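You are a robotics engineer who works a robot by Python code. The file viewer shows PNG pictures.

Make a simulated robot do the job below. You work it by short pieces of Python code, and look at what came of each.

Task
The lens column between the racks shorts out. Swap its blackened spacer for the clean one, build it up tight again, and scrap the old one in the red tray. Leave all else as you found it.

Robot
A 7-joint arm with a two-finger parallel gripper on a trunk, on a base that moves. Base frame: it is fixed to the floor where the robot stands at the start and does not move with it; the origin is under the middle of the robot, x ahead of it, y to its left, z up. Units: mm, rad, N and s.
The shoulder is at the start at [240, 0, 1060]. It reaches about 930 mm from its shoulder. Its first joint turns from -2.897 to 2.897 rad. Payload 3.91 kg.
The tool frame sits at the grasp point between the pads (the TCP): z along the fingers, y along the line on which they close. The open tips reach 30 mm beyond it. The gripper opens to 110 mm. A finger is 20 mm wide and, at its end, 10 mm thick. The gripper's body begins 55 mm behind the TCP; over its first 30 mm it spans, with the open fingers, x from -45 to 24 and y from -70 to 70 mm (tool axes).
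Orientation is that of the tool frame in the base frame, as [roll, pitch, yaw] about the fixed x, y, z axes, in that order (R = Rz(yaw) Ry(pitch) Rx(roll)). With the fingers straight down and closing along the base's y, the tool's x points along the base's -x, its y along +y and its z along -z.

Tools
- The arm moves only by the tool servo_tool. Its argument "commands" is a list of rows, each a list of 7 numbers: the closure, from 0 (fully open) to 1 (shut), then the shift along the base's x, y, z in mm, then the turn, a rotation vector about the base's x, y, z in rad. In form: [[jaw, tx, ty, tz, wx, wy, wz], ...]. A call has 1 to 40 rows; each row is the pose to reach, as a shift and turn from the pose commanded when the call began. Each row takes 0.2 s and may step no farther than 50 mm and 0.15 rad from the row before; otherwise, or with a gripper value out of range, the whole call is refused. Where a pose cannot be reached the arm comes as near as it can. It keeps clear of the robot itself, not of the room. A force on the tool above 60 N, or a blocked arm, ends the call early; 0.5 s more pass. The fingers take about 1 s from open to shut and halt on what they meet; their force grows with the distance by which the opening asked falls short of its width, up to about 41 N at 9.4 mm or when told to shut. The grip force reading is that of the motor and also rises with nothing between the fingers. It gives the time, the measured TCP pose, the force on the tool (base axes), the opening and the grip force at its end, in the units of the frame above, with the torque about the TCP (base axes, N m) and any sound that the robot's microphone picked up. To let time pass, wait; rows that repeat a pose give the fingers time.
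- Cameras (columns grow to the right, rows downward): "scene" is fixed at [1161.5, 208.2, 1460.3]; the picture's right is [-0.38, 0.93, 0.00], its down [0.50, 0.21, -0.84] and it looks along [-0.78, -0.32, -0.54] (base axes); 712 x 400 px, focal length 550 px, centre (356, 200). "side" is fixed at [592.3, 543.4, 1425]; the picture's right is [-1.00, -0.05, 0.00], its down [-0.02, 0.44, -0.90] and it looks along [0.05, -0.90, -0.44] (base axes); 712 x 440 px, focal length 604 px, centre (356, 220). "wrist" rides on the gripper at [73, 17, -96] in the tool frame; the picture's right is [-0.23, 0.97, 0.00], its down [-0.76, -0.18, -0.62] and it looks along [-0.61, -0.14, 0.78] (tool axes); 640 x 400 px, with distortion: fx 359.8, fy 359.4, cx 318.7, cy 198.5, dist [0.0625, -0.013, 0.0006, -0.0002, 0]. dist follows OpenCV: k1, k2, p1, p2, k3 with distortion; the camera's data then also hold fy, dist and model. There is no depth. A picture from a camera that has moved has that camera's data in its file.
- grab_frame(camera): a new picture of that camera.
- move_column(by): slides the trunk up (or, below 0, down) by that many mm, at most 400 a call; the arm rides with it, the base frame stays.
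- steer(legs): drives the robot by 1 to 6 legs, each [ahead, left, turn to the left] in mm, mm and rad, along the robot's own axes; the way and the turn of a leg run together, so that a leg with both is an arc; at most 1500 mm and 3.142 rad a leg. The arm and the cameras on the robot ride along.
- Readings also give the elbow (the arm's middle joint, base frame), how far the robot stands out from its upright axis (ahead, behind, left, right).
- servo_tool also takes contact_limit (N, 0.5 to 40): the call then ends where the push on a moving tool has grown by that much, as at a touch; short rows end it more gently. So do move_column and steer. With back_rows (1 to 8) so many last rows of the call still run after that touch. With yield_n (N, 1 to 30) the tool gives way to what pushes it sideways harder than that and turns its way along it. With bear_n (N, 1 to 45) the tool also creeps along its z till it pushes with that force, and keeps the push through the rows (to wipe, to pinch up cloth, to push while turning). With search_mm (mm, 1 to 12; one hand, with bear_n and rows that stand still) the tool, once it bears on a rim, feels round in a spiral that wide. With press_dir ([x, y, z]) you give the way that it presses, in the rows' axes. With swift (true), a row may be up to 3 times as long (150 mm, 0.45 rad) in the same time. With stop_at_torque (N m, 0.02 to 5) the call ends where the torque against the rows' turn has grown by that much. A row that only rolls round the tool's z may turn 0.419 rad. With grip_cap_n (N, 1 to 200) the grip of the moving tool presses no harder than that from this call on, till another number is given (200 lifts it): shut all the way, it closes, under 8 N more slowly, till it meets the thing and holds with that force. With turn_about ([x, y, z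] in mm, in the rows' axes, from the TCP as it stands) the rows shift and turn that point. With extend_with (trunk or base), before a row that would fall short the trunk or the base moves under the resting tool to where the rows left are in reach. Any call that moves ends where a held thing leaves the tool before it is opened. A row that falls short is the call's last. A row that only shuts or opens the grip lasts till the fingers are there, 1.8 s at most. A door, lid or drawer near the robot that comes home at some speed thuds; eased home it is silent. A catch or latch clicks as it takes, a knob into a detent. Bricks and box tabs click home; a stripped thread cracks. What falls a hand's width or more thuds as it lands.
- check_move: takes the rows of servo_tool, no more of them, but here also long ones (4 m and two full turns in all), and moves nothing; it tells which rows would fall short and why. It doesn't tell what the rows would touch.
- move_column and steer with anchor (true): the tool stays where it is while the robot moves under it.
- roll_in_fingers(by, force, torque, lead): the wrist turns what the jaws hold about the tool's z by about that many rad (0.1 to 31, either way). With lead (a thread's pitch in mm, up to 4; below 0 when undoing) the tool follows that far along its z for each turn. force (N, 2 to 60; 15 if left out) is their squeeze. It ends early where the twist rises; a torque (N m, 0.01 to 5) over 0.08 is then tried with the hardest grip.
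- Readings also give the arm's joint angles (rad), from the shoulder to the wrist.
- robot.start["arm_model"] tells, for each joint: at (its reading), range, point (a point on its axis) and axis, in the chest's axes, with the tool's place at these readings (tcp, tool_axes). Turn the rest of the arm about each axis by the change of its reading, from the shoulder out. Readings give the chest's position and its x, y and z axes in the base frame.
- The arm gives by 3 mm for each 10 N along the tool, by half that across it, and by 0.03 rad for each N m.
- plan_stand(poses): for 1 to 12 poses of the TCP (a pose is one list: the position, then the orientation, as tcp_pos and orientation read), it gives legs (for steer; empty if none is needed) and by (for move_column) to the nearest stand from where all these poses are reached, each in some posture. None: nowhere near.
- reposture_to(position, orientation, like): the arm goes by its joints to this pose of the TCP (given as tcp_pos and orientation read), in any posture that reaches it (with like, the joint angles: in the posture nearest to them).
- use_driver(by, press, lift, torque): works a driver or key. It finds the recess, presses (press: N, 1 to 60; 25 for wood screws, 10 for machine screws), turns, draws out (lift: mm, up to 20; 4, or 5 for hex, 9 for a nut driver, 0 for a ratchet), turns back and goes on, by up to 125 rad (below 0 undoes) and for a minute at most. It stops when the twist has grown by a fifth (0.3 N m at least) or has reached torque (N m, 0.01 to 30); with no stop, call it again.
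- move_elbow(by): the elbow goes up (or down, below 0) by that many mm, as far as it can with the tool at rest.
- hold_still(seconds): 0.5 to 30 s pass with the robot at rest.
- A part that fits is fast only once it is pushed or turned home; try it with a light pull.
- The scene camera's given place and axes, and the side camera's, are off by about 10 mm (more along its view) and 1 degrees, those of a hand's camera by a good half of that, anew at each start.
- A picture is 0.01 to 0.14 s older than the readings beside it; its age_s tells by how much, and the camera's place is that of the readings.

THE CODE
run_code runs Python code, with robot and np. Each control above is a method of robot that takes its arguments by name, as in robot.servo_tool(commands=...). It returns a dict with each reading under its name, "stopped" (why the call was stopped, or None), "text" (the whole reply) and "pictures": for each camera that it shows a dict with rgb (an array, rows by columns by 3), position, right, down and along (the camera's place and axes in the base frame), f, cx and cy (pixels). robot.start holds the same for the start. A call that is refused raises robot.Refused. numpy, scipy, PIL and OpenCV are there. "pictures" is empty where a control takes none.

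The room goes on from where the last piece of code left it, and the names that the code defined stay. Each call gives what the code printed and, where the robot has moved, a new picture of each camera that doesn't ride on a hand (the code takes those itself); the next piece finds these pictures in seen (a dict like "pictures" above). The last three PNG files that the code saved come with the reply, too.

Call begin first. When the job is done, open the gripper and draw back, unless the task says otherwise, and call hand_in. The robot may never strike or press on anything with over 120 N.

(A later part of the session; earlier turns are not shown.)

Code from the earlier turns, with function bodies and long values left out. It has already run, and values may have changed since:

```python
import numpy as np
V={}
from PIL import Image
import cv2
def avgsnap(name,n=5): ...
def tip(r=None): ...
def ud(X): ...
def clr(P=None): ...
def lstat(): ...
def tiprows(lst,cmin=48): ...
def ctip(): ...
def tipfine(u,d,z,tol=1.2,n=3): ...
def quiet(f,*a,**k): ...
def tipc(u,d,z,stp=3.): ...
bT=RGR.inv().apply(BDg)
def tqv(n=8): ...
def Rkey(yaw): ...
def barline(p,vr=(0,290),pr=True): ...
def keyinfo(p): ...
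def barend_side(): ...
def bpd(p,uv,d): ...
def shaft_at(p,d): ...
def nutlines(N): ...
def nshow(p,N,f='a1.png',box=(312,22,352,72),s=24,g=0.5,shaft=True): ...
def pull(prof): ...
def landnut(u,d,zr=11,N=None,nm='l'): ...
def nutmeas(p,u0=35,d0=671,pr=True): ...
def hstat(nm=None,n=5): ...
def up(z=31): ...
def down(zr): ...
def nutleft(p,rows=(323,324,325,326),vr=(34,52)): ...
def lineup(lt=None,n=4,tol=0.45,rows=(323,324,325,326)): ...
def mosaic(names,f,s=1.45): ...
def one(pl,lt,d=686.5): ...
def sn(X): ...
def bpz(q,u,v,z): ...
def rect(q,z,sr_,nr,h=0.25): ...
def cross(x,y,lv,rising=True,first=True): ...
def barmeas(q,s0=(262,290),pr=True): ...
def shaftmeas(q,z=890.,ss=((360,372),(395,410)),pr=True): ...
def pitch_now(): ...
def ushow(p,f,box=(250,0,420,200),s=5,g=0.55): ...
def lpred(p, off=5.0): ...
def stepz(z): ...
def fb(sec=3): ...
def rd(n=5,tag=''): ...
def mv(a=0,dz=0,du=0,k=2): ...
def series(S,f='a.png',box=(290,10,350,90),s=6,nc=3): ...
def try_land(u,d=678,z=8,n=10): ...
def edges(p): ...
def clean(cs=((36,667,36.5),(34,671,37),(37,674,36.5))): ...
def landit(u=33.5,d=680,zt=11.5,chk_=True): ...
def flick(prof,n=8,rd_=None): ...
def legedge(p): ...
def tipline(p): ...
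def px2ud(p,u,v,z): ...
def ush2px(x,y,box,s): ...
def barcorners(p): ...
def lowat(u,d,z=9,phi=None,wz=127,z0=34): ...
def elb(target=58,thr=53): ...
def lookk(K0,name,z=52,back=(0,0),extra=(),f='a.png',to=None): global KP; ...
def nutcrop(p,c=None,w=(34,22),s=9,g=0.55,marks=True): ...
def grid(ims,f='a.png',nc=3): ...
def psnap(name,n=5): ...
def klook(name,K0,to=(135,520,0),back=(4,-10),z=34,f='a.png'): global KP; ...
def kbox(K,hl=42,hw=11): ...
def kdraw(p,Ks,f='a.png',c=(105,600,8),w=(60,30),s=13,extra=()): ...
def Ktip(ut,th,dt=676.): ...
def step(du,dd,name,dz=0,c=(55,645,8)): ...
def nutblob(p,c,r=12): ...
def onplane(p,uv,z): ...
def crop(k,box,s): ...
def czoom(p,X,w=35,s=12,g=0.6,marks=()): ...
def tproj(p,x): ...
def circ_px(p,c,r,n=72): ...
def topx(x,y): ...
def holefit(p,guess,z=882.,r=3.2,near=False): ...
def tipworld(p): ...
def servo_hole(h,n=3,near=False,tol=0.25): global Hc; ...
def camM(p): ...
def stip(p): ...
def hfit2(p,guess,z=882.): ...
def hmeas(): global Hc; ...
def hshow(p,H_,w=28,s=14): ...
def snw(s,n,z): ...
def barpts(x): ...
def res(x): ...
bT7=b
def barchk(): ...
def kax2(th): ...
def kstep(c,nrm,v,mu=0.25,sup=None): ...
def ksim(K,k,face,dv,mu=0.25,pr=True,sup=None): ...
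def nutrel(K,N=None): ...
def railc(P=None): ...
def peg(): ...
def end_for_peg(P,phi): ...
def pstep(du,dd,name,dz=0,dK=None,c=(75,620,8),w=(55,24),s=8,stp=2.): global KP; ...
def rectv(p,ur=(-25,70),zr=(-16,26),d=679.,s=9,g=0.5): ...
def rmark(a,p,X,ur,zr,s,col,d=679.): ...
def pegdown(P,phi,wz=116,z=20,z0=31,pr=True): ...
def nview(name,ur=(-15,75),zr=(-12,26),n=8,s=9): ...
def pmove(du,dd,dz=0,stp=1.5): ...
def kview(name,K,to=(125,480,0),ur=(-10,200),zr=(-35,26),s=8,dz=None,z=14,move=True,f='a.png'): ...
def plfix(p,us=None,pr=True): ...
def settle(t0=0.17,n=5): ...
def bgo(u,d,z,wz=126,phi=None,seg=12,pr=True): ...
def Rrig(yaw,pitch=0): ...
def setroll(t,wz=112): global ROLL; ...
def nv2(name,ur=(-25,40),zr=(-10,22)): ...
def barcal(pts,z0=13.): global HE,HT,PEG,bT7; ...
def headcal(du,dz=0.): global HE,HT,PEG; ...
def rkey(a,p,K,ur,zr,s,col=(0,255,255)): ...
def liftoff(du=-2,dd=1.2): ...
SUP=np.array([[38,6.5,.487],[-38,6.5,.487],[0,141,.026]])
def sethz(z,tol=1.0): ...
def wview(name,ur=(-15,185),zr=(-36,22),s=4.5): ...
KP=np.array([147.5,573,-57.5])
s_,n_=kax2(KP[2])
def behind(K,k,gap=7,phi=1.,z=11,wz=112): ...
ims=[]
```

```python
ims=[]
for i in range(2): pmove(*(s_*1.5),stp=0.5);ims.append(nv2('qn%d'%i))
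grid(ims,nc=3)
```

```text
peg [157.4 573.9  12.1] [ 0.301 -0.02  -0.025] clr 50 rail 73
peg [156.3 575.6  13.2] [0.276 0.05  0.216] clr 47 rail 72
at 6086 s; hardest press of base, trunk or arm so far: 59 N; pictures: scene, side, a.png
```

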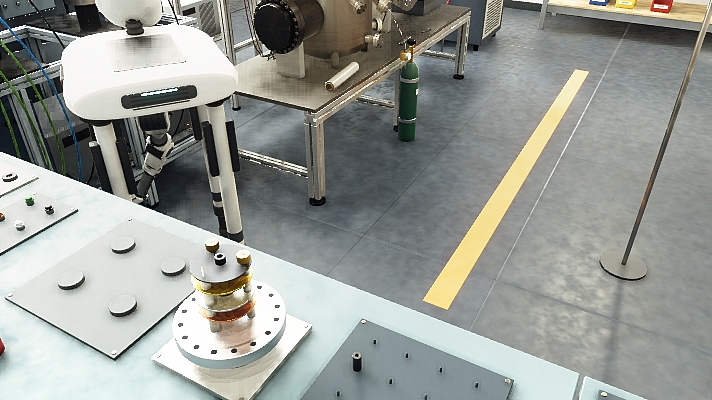

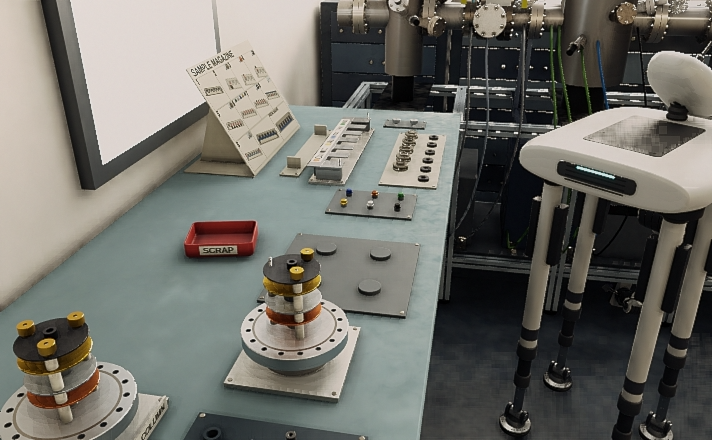

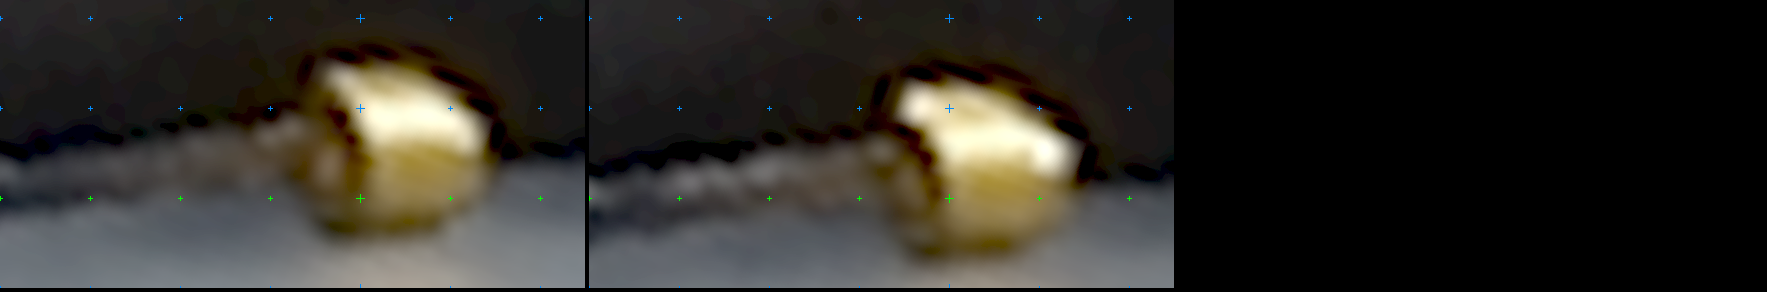

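```python
TE=ud(tip());liftoff(5,-3);KP=np.array([135,579,-63.]);NU=[9,643,9];p=kview('qo0',KP,to=(100,490,-3),zr=(-45,26),ur=(-20,190));print(nutrel(KP))
Image.fromarray(rectv(p,(-25,35),(-12,20),s=22,g=0.7)).save('a1.png');print(ud(p['position']))
```

```text
plinth 1.4 from 34 of 41, u -142..89
(0.3, 0.2)
[188.64803333 -37.43072962 140.3       ]
at 6100 s; hardest press of base, trunk or arm so far: 59 N; pictures: scene, side, a.png, a1.png
```

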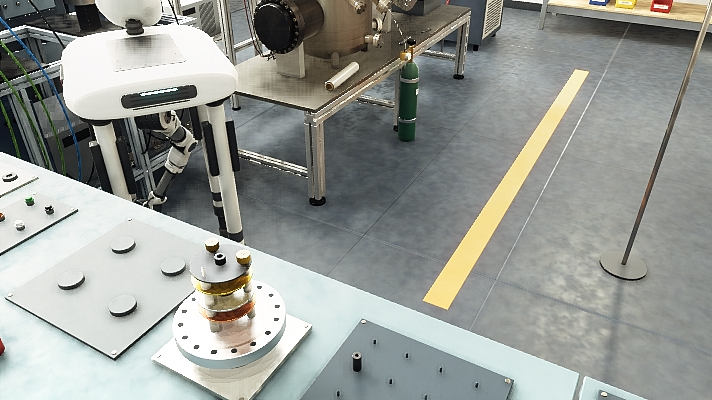

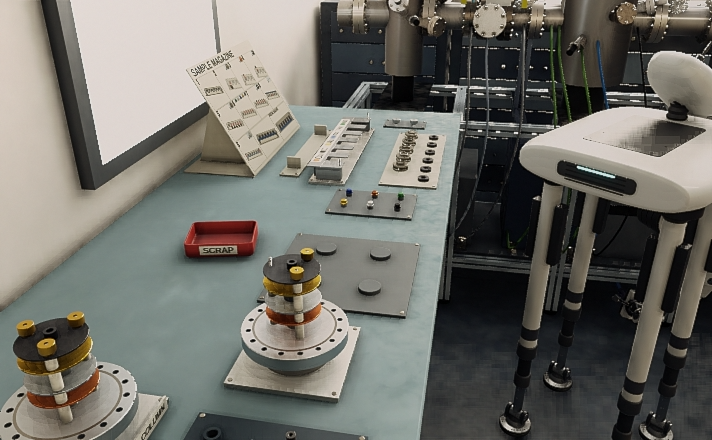

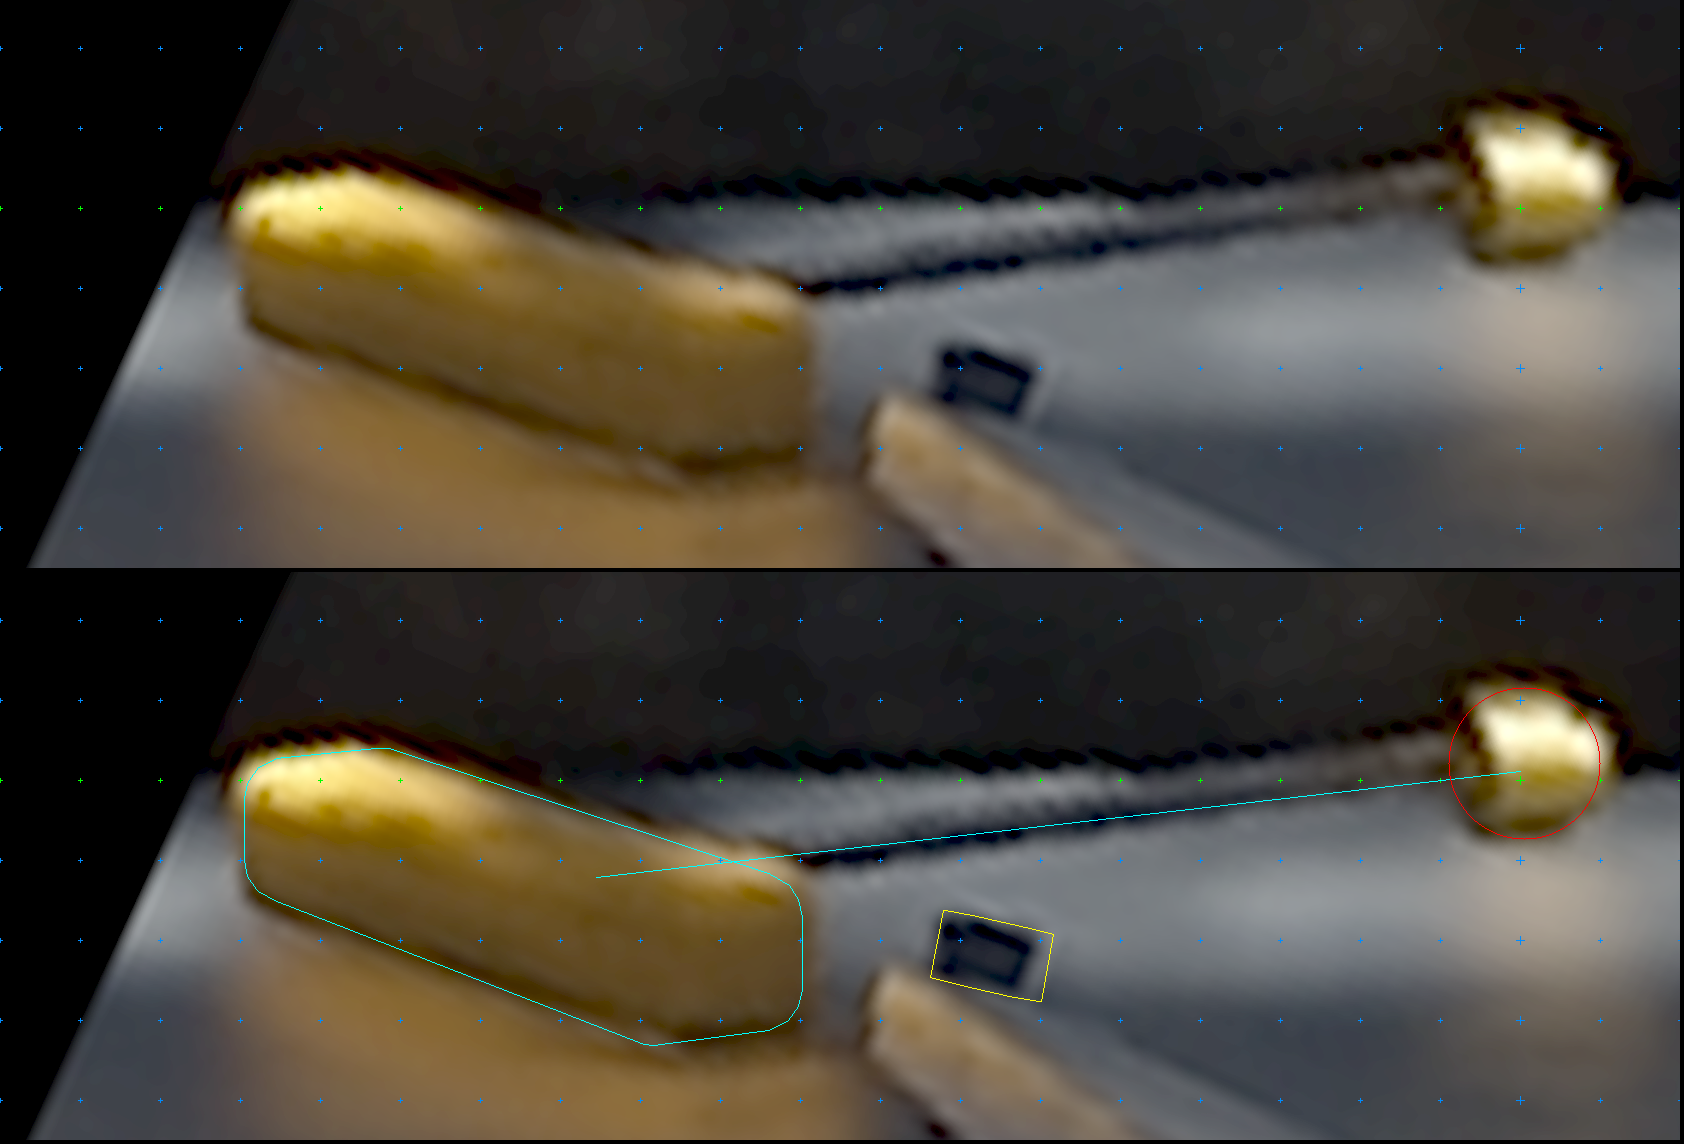

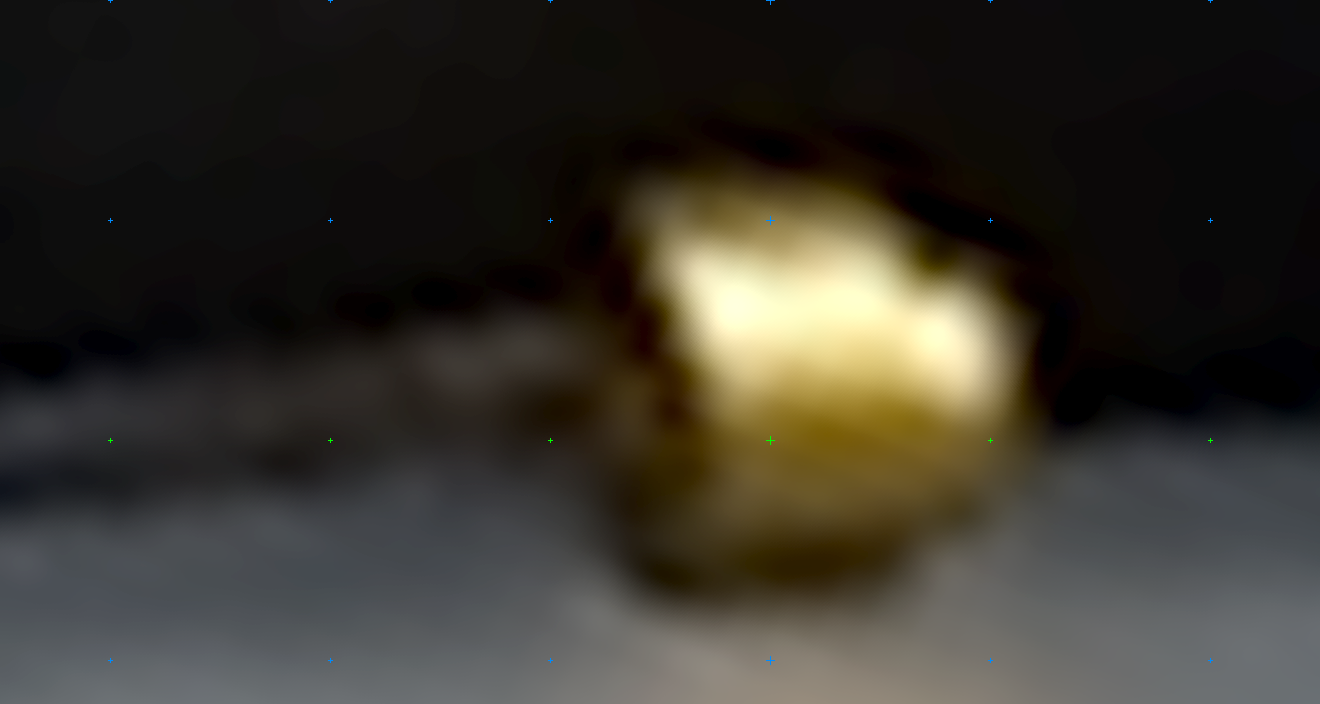

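```python
KP=np.array([135.5,581,-59.]);NU=[9,646,9];s_,n_=kax2(KP[2])
behind(KP,5,gap=5);ims=[]
def nv2(name,ur=(-30,35),zr=(-14,22)): V[name]=plfix(avgsnap(name,6),pr=False);return rectv(V[name],ur,zr,s=9)
pmove(*(s_*5),stp=1);ims.append(nv2('qp0'))
for i in range(5): pmove(*(s_*2),stp=0.5);ims.append(nv2('qp%d'%(i+1)))
grid(ims,nc=3)
```

```text
end [159.7 580.6  11.3] wanted [158.8 580.1] [ 0.301 -0.01   0.515] clr 48 rail 77
peg [155.1 571.   14. ] [0.269 0.    0.253] clr 46 rail 76
peg [153.8 570.8  14.2] [0.306 0.015 0.42 ] clr 46 rail 76
peg [153.2 572.7  12.2] [ 0.328  0.06  -0.591] clr 46 rail 75
peg [150.6 574.4  12.4] [0.308 0.035 0.333] clr 46 rail 73
peg [149.1 574.2  12.8] [ 0.297  0.045 -0.344] clr 45 rail 74
peg [147.7 575.6  15. ] [0.296 0.09  0.273] clr 48 rail 71
at 6137 s; hardest press of base, trunk or arm so far: 59 N; pictures: scene, side, a.png
```

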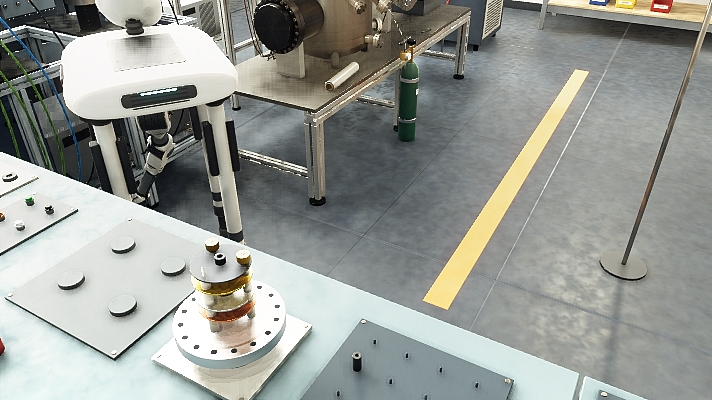

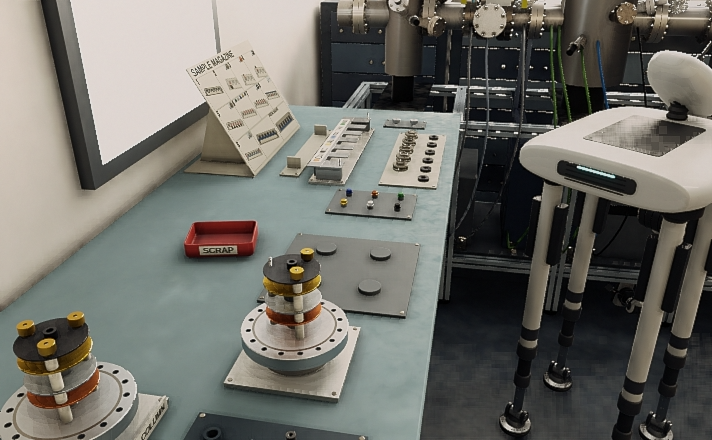

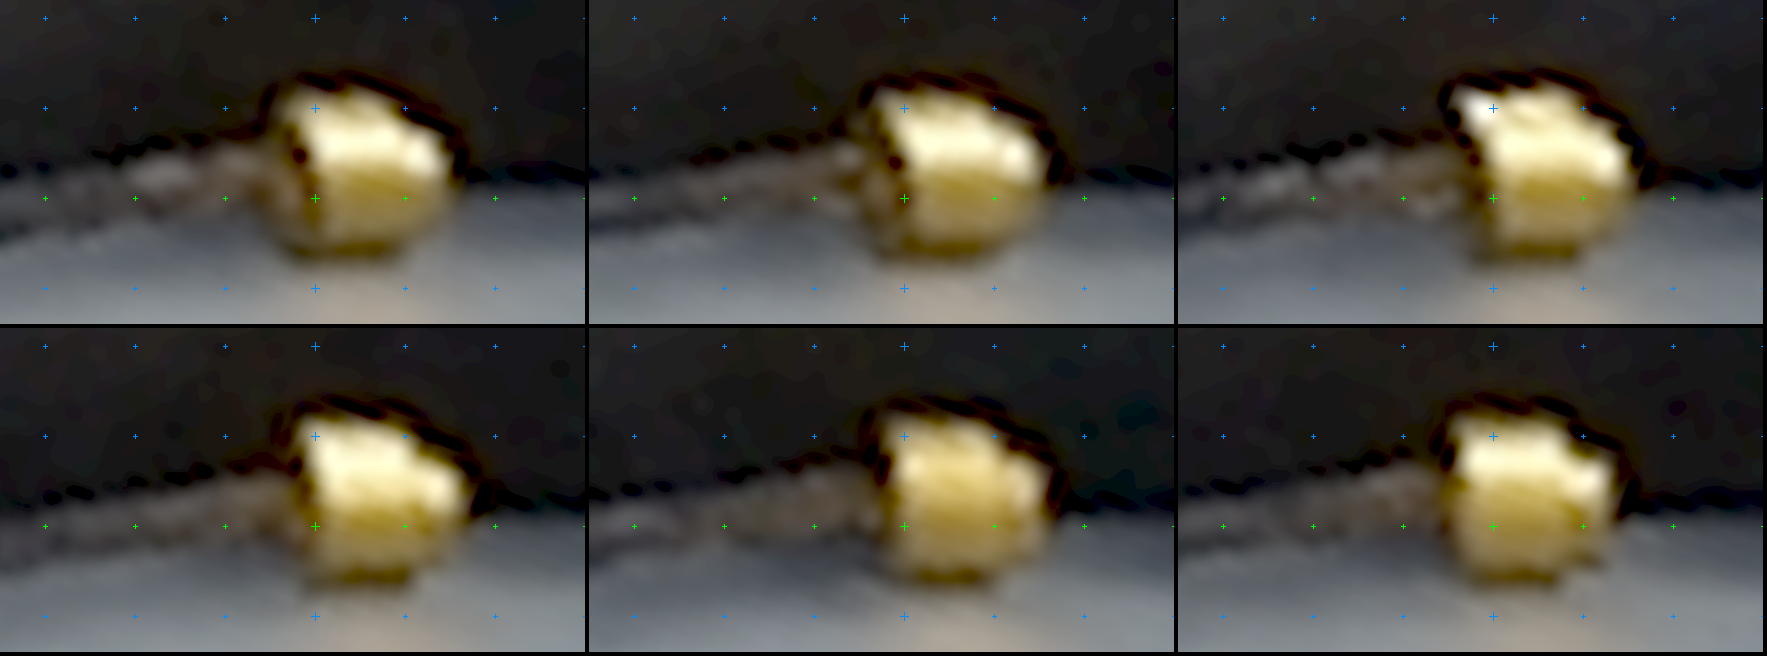

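```python
import time
lstat()
```

```text
q [ 0.17  0.87 -2.4   0.83 -1.45 -0.92 -1.5 ] h 670.4 clr 51 base [ 376. -611.] el [  62. -225.  419.] wr [109.2 -42.2 111.8] phi 0.99 pitch -9.12 tip [146.3 587.5  13.2]
at 6137 s; hardest press of base, trunk or arm so far: 59 N; pictures: none, as the robot has not moved
```

```python
p=plfix(avgsnap('c1',10));V['c1']=p
K=np.array([128,586,-58.])
a=rectv(p,(-40,180),(-35,26),s=8);b=rkey(a.copy(),p,K,(-40,180),(-35,26),8);grid([a,b],nc=1,f='a.png')
im=(255*(p['rgb']/255.)**0.55).astype(np.uint8)
Image.fromarray(cv2.resize(im,None,fx=2.5,fy=2.5,interpolation=cv2.INTER_CUBIC)).save('b.png')
print(ud(p['position']))
```

```text
plinth 0.4 from 36 of 48, u -40..215
[196.13540805  55.12206191 130.5       ]
at 6137 s; hardest press of base, trunk or arm so far: 59 N; pictures: a.png, b.png
```

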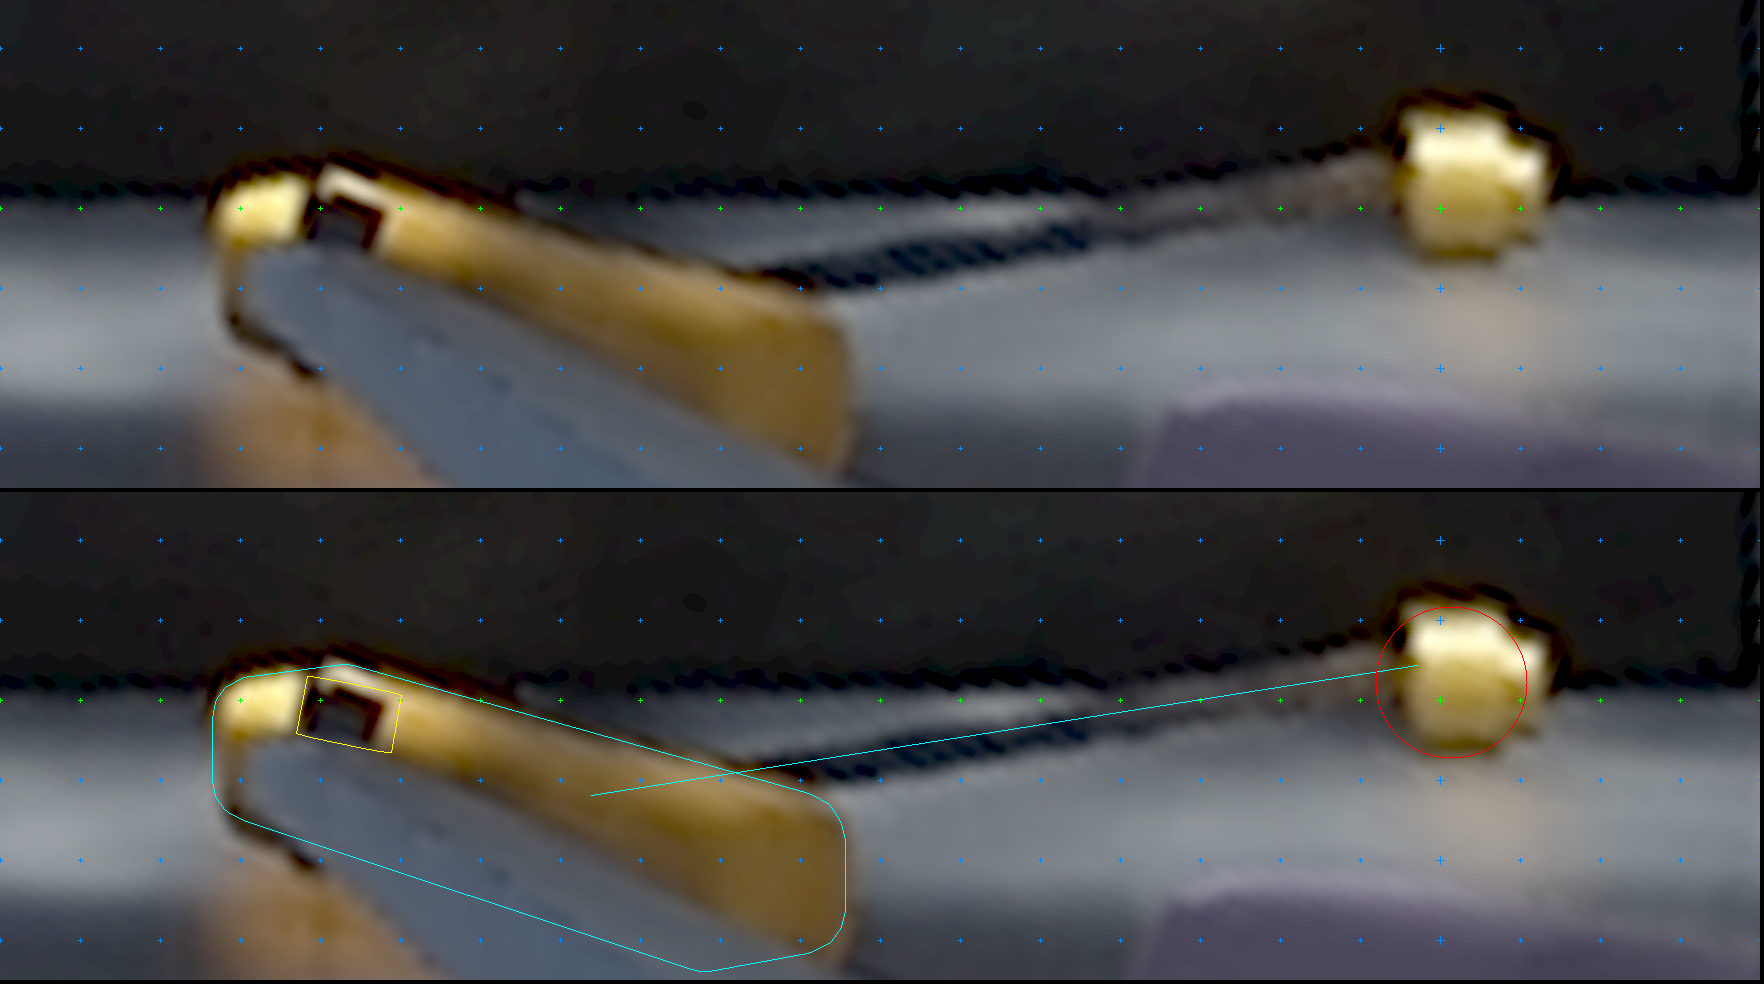

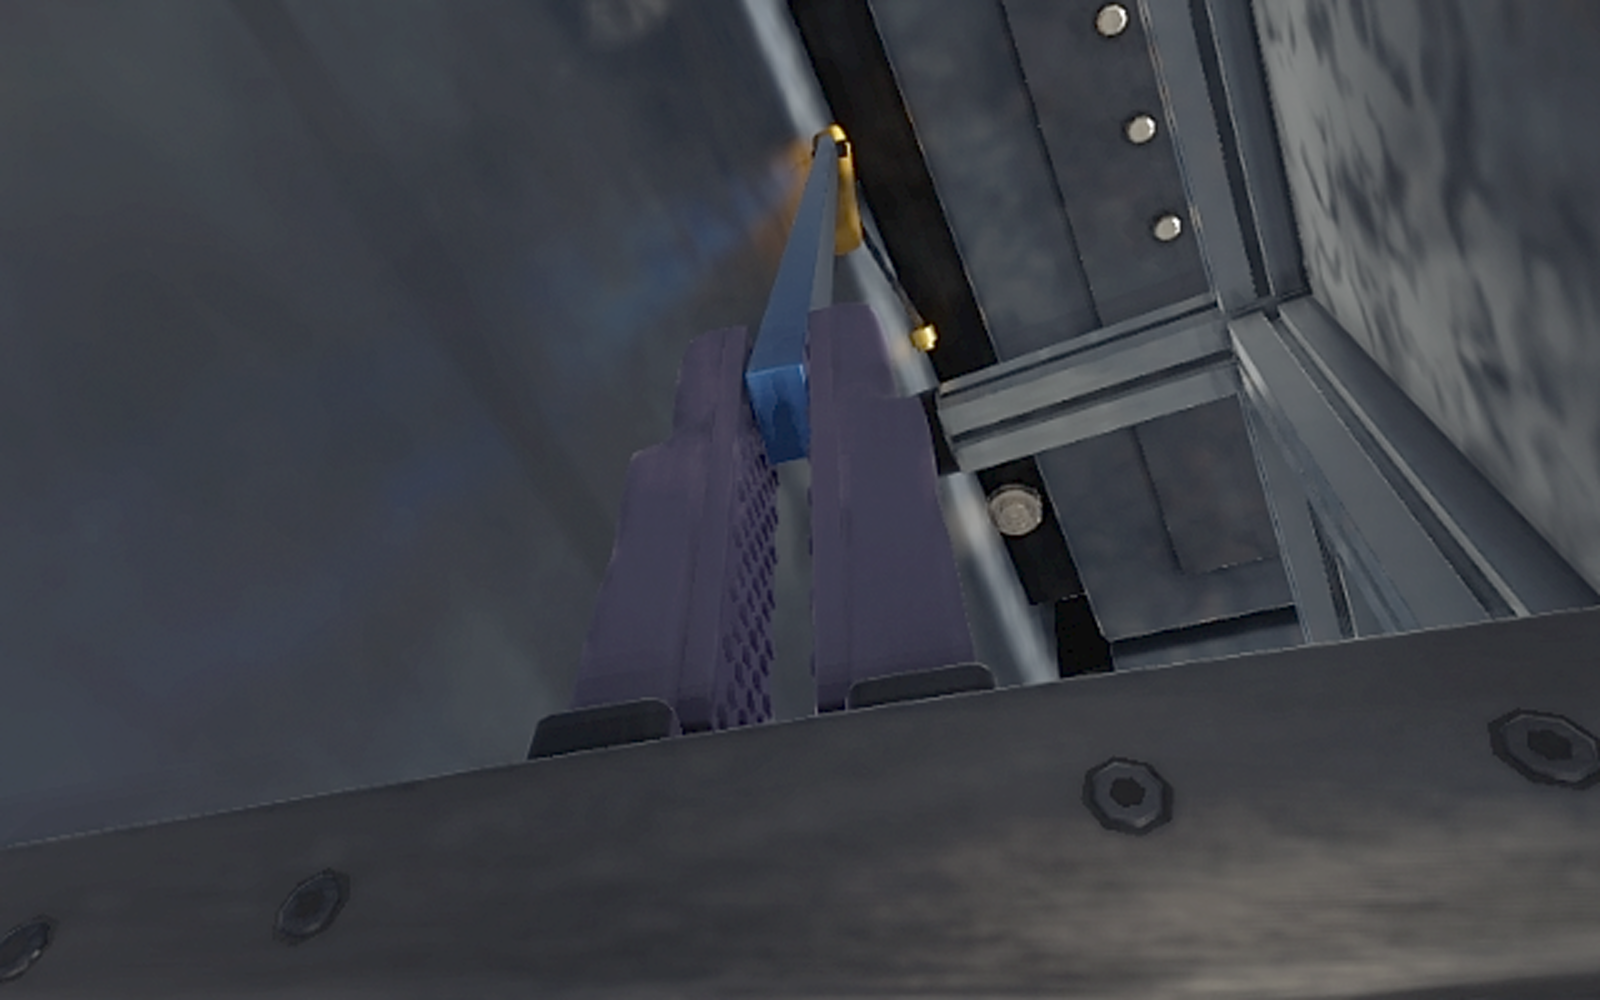

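```python
KP=np.array([128,586,-58.]);s_=kax2(-58)[0];ims=[wview('c2')]
for i in range(3):
    pmove(4*s_[0],4*s_[1],0,1.0);ims.append(wview('c2%d'%i))
grid(ims,nc=2,f='a.png');lstat()
```

```text
peg [144.4 577.8  12.8] [0.289 0.075 0.263] clr 46 rail 70
peg [143.  580.3  13.3] [ 0.309  0.075 -0.078] clr 46 rail 68
peg [139.  583.5  14.7] [0.314 0.05  0.323] clr 46 rail 65
q [ 0.17  0.86 -2.37  0.78 -1.51 -0.9  -1.45] h 670.7 clr 50 base [ 376. -611.] el [  65. -225.  417.] wr [100.4 -34.5 111.8] phi 1.01 pitch -9.19 tip [137.7 595.1  12.5]
at 6146 s; hardest press of base, trunk or arm so far: 59 N; pictures: scene, side, a.png
```

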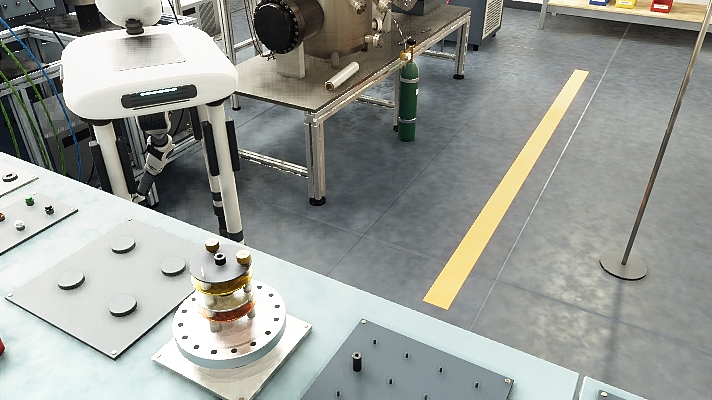

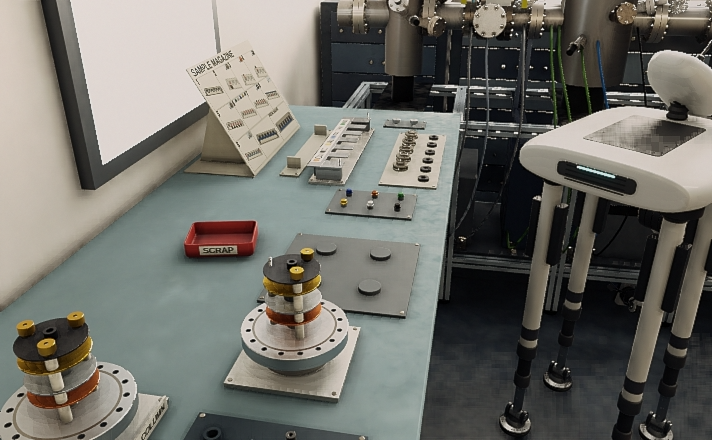

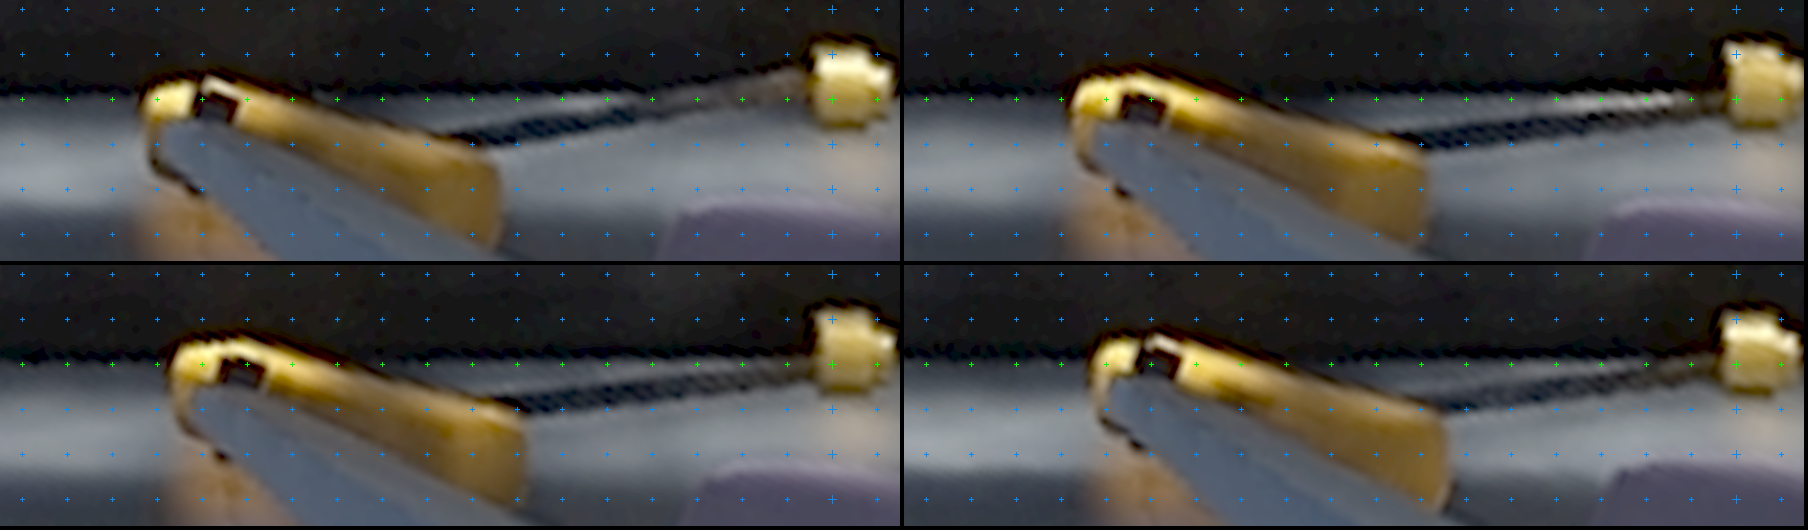

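```python
p=plfix(avgsnap('c3',10));V['c3']=p
K=np.array([119,592.5,-58.])
a=rectv(p,(-50,170),(-35,26),s=8);b=rkey(a.copy(),p,K,(-50,170),(-35,26),8);grid([a,b],nc=1,f='a.png')
print(NU,SUP)
```

```text
plinth 0.5 from 42 of 45, u -37..212
[9, 646, 9] [[ 38.      6.5     0.487]
 [-38.      6.5     0.487]
 [  0.    141.      0.026]]
at 6146 s; hardest press of base, trunk or arm so far: 59 N; pictures: a.png
```

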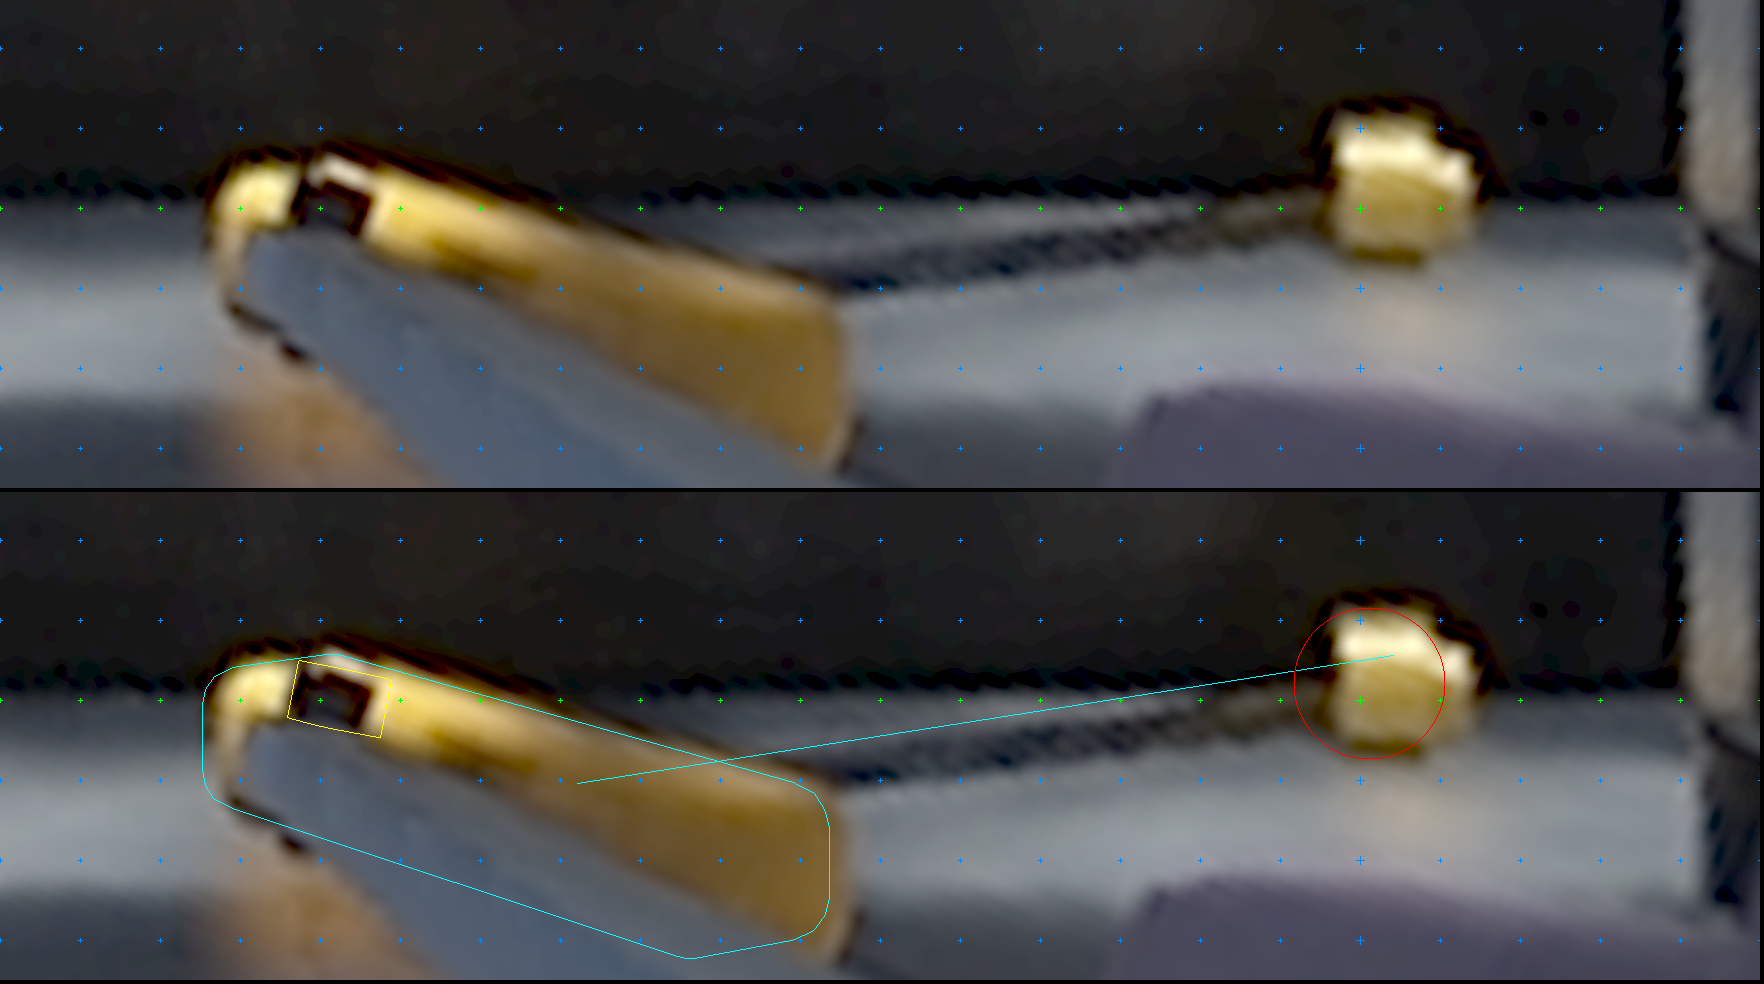

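```python
KP=np.array([117,591,-58.]);NU=[6,647,9]
for k,dv in[(25,(-12,7)),(25,(-22,9)),(25,(-32,9)),(30,(-30,5))]:
    print(k,dv,end=' ');K2=ksim(KP,k,-1,dv)
```

```text
25 (-12, 7) H [109.9 596. ] th -70.9 tip [-23.3 642.2] k 21.5
25 (-22, 9) H [103.6 598.8] th -80.9 tip [-35.6 621. ] k 17.4
25 (-32, 9) H [ 96.6 600.4] th -91.5 tip [-44.4 596.8] k 13.0
30 (-30, 5) H [100.  599.8] th -86.4 tip [-40.7 608.6] k 15.1
at 6146 s; hardest press of base, trunk or arm so far: 59 N; pictures: none, as the robot has not moved
```

```python
s_,n_=kax2(-58)
pmove(-4*s_[0],-4*s_[1],0,1.5)
for i in range(3): pmove(6*n_[0],6*n_[1],0,1.5)
lstat()
ims=[wview('d0',ur=(-35,165))]
for i in range(3):
    pmove(-4,2,0,1.0);ims.append(wview('d1%d'%i,ur=(-35,165)))
grid(ims,nc=2,f='a.png');lstat()
```

```text
peg [139.1 579.9  12.7] [ 0.275 -0.015  0.105] clr 47 rail 69
peg [144.4 585.4  12.6] [ 0.297 -0.005 -0.144] clr 46 rail 64
peg [146.1 590.2  13.6] [ 0.306 -0.005 -0.218] clr 48 rail 60
peg [149.2 596.   13.6] [0.307 0.015 0.051] clr 47 rail 55
q [ 0.08  0.87 -2.38  0.74 -1.43 -0.9  -1.44] h 670.3 clr 51 base [ 376. -611.] el [  80. -211.  418.] wr [112.1 -22.1 110.6] phi 1.01 pitch -9.19 tip [149.4 607.6  11.3]
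peg [144.8 598.2  12.4] [0.301 0.    0.525] clr 45 rail 54
peg [142.9 598.1  13.2] [ 0.307  0.09  -0.451] clr 46 rail 54
peg [138.3 600.7  13.3] [0.297 0.05  0.691] clr 45 rail 52
q [ 0.05  0.87 -2.42  0.68 -1.4  -0.92 -1.38] h 670.6 clr 52 base [ 376. -611.] el [  86. -206.  419.] wr [ 99.9 -16.9 110.2] phi 0.96 pitch -9.09 tip [136.8 612.9  11.8]
at 6168 s; hardest press of base, trunk or arm so far: 59 N; pictures: scene, side, a.png
```

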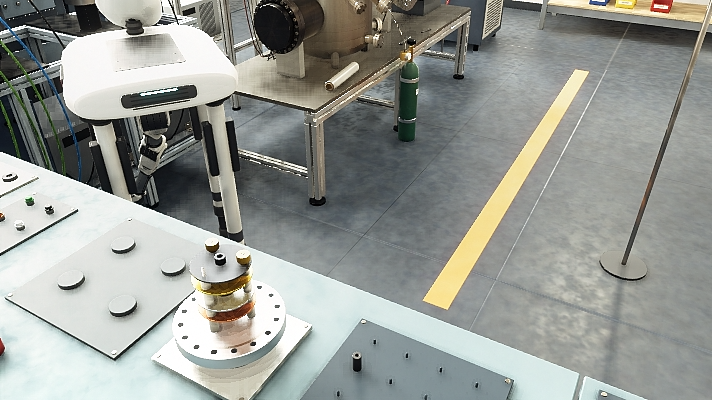

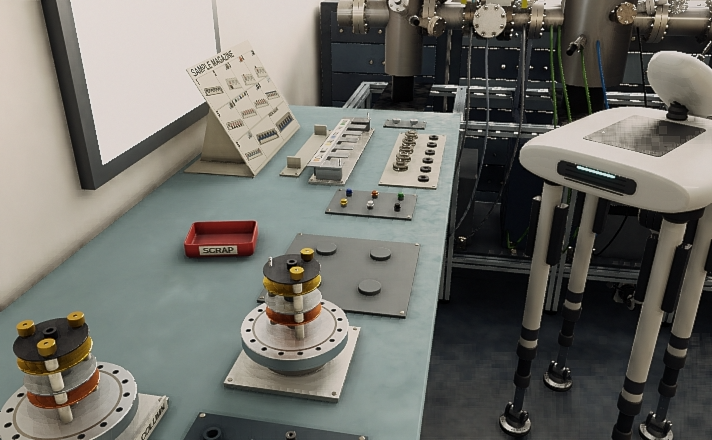

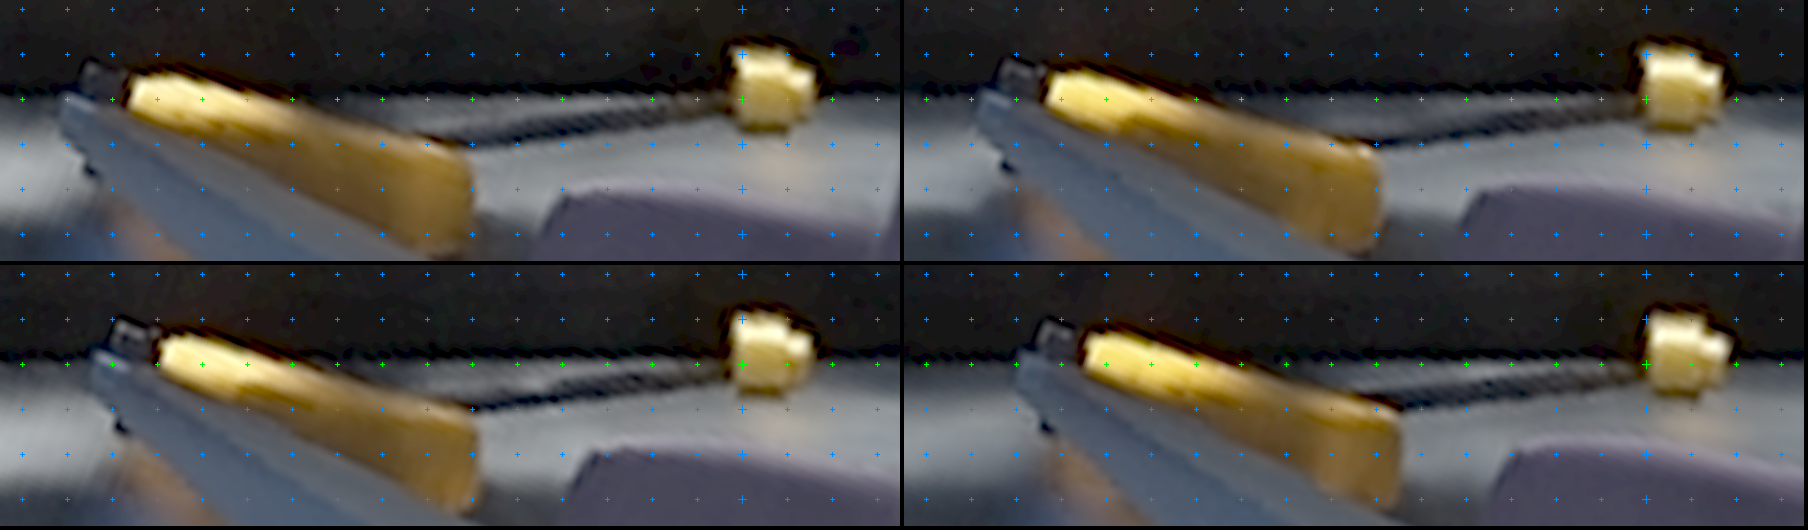

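```python
p=plfix(avgsnap('c4',10));V['c4']=p
K=np.array([112,595,-63.])
a=rectv(p,(-50,170),(-35,26),s=8);b=rkey(a.copy(),p,K,(-50,170),(-35,26),8);grid([a,b],nc=1,f='a.png')
print(ud(p['position']))
```

```text
plinth 1.6 from 31 of 47, u -40..206
[186.51532739  81.6032637  130.7       ]
at 6168 s; hardest press of base, trunk or arm so far: 59 N; pictures: a.png
```

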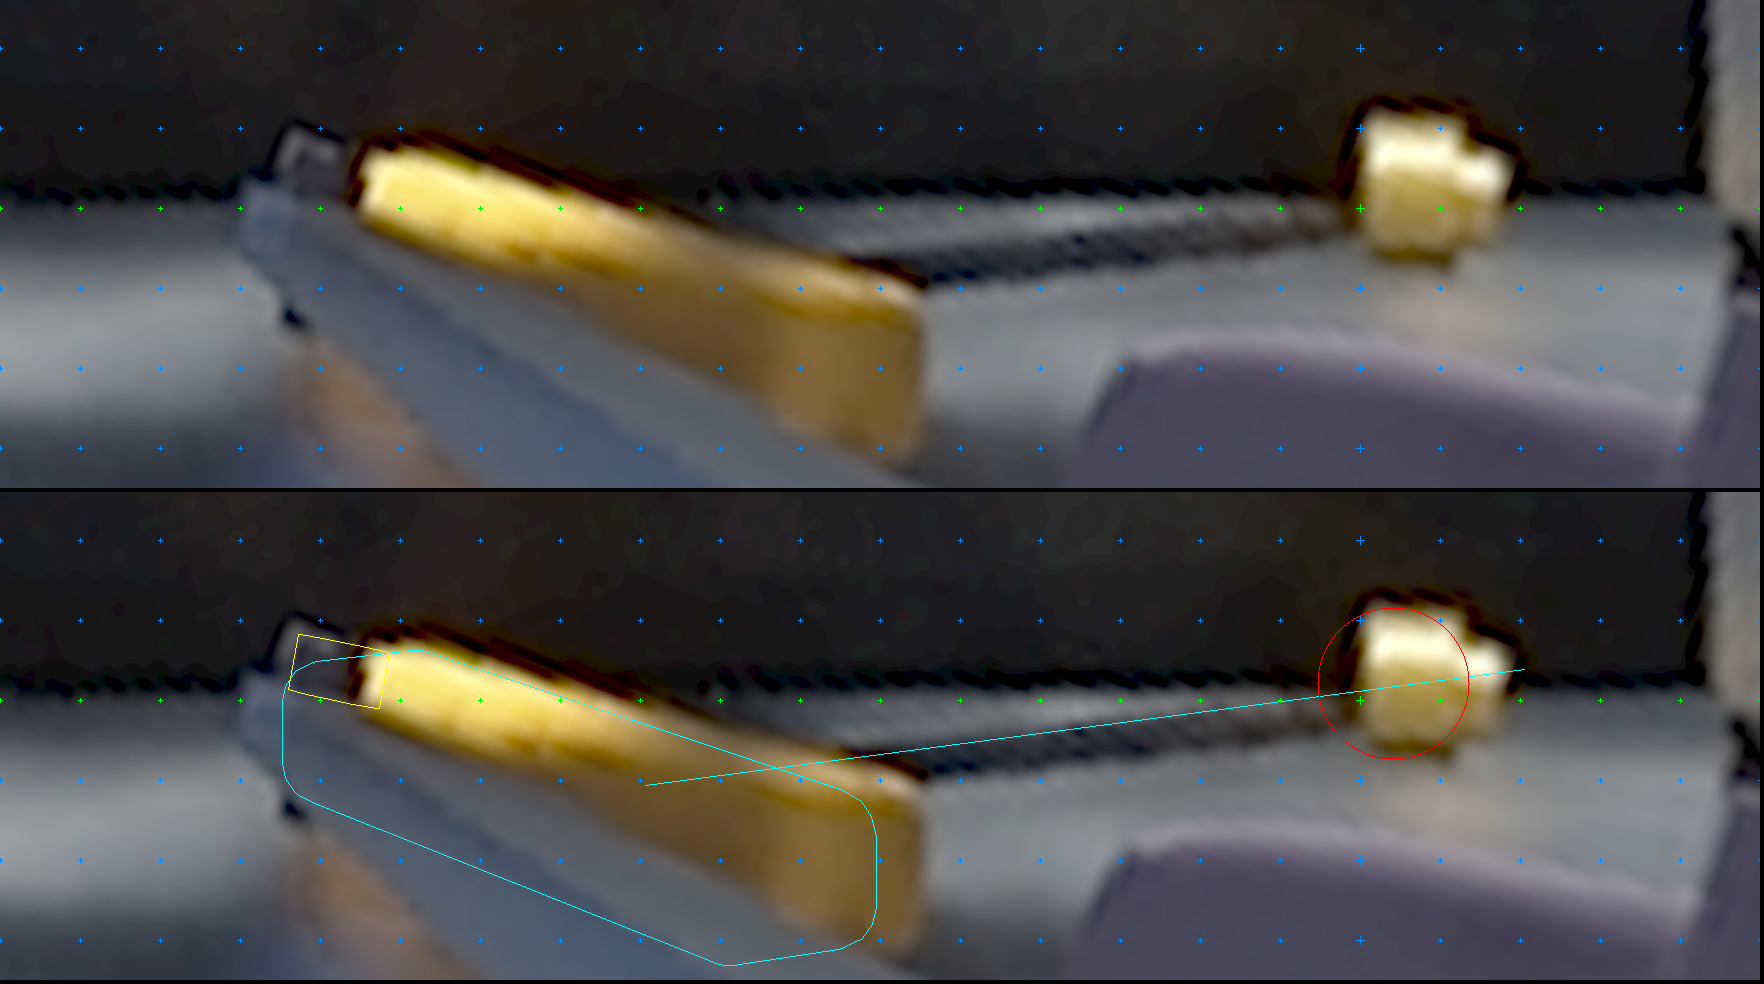

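```python
ur=(30,160);zr=(-35,16);a=rectv(p,ur,zr,s=7)
grid([rkey(a.copy(),p,np.array(K),ur,zr,7) for K in[(106,598,-60.),(105,599,-63.),(105,597,-66.),(104,599,-69.)]],nc=2,f='a.png')
```

```text
at 6168 s; hardest press of base, trunk or arm so far: 59 N; pictures: a.png
```

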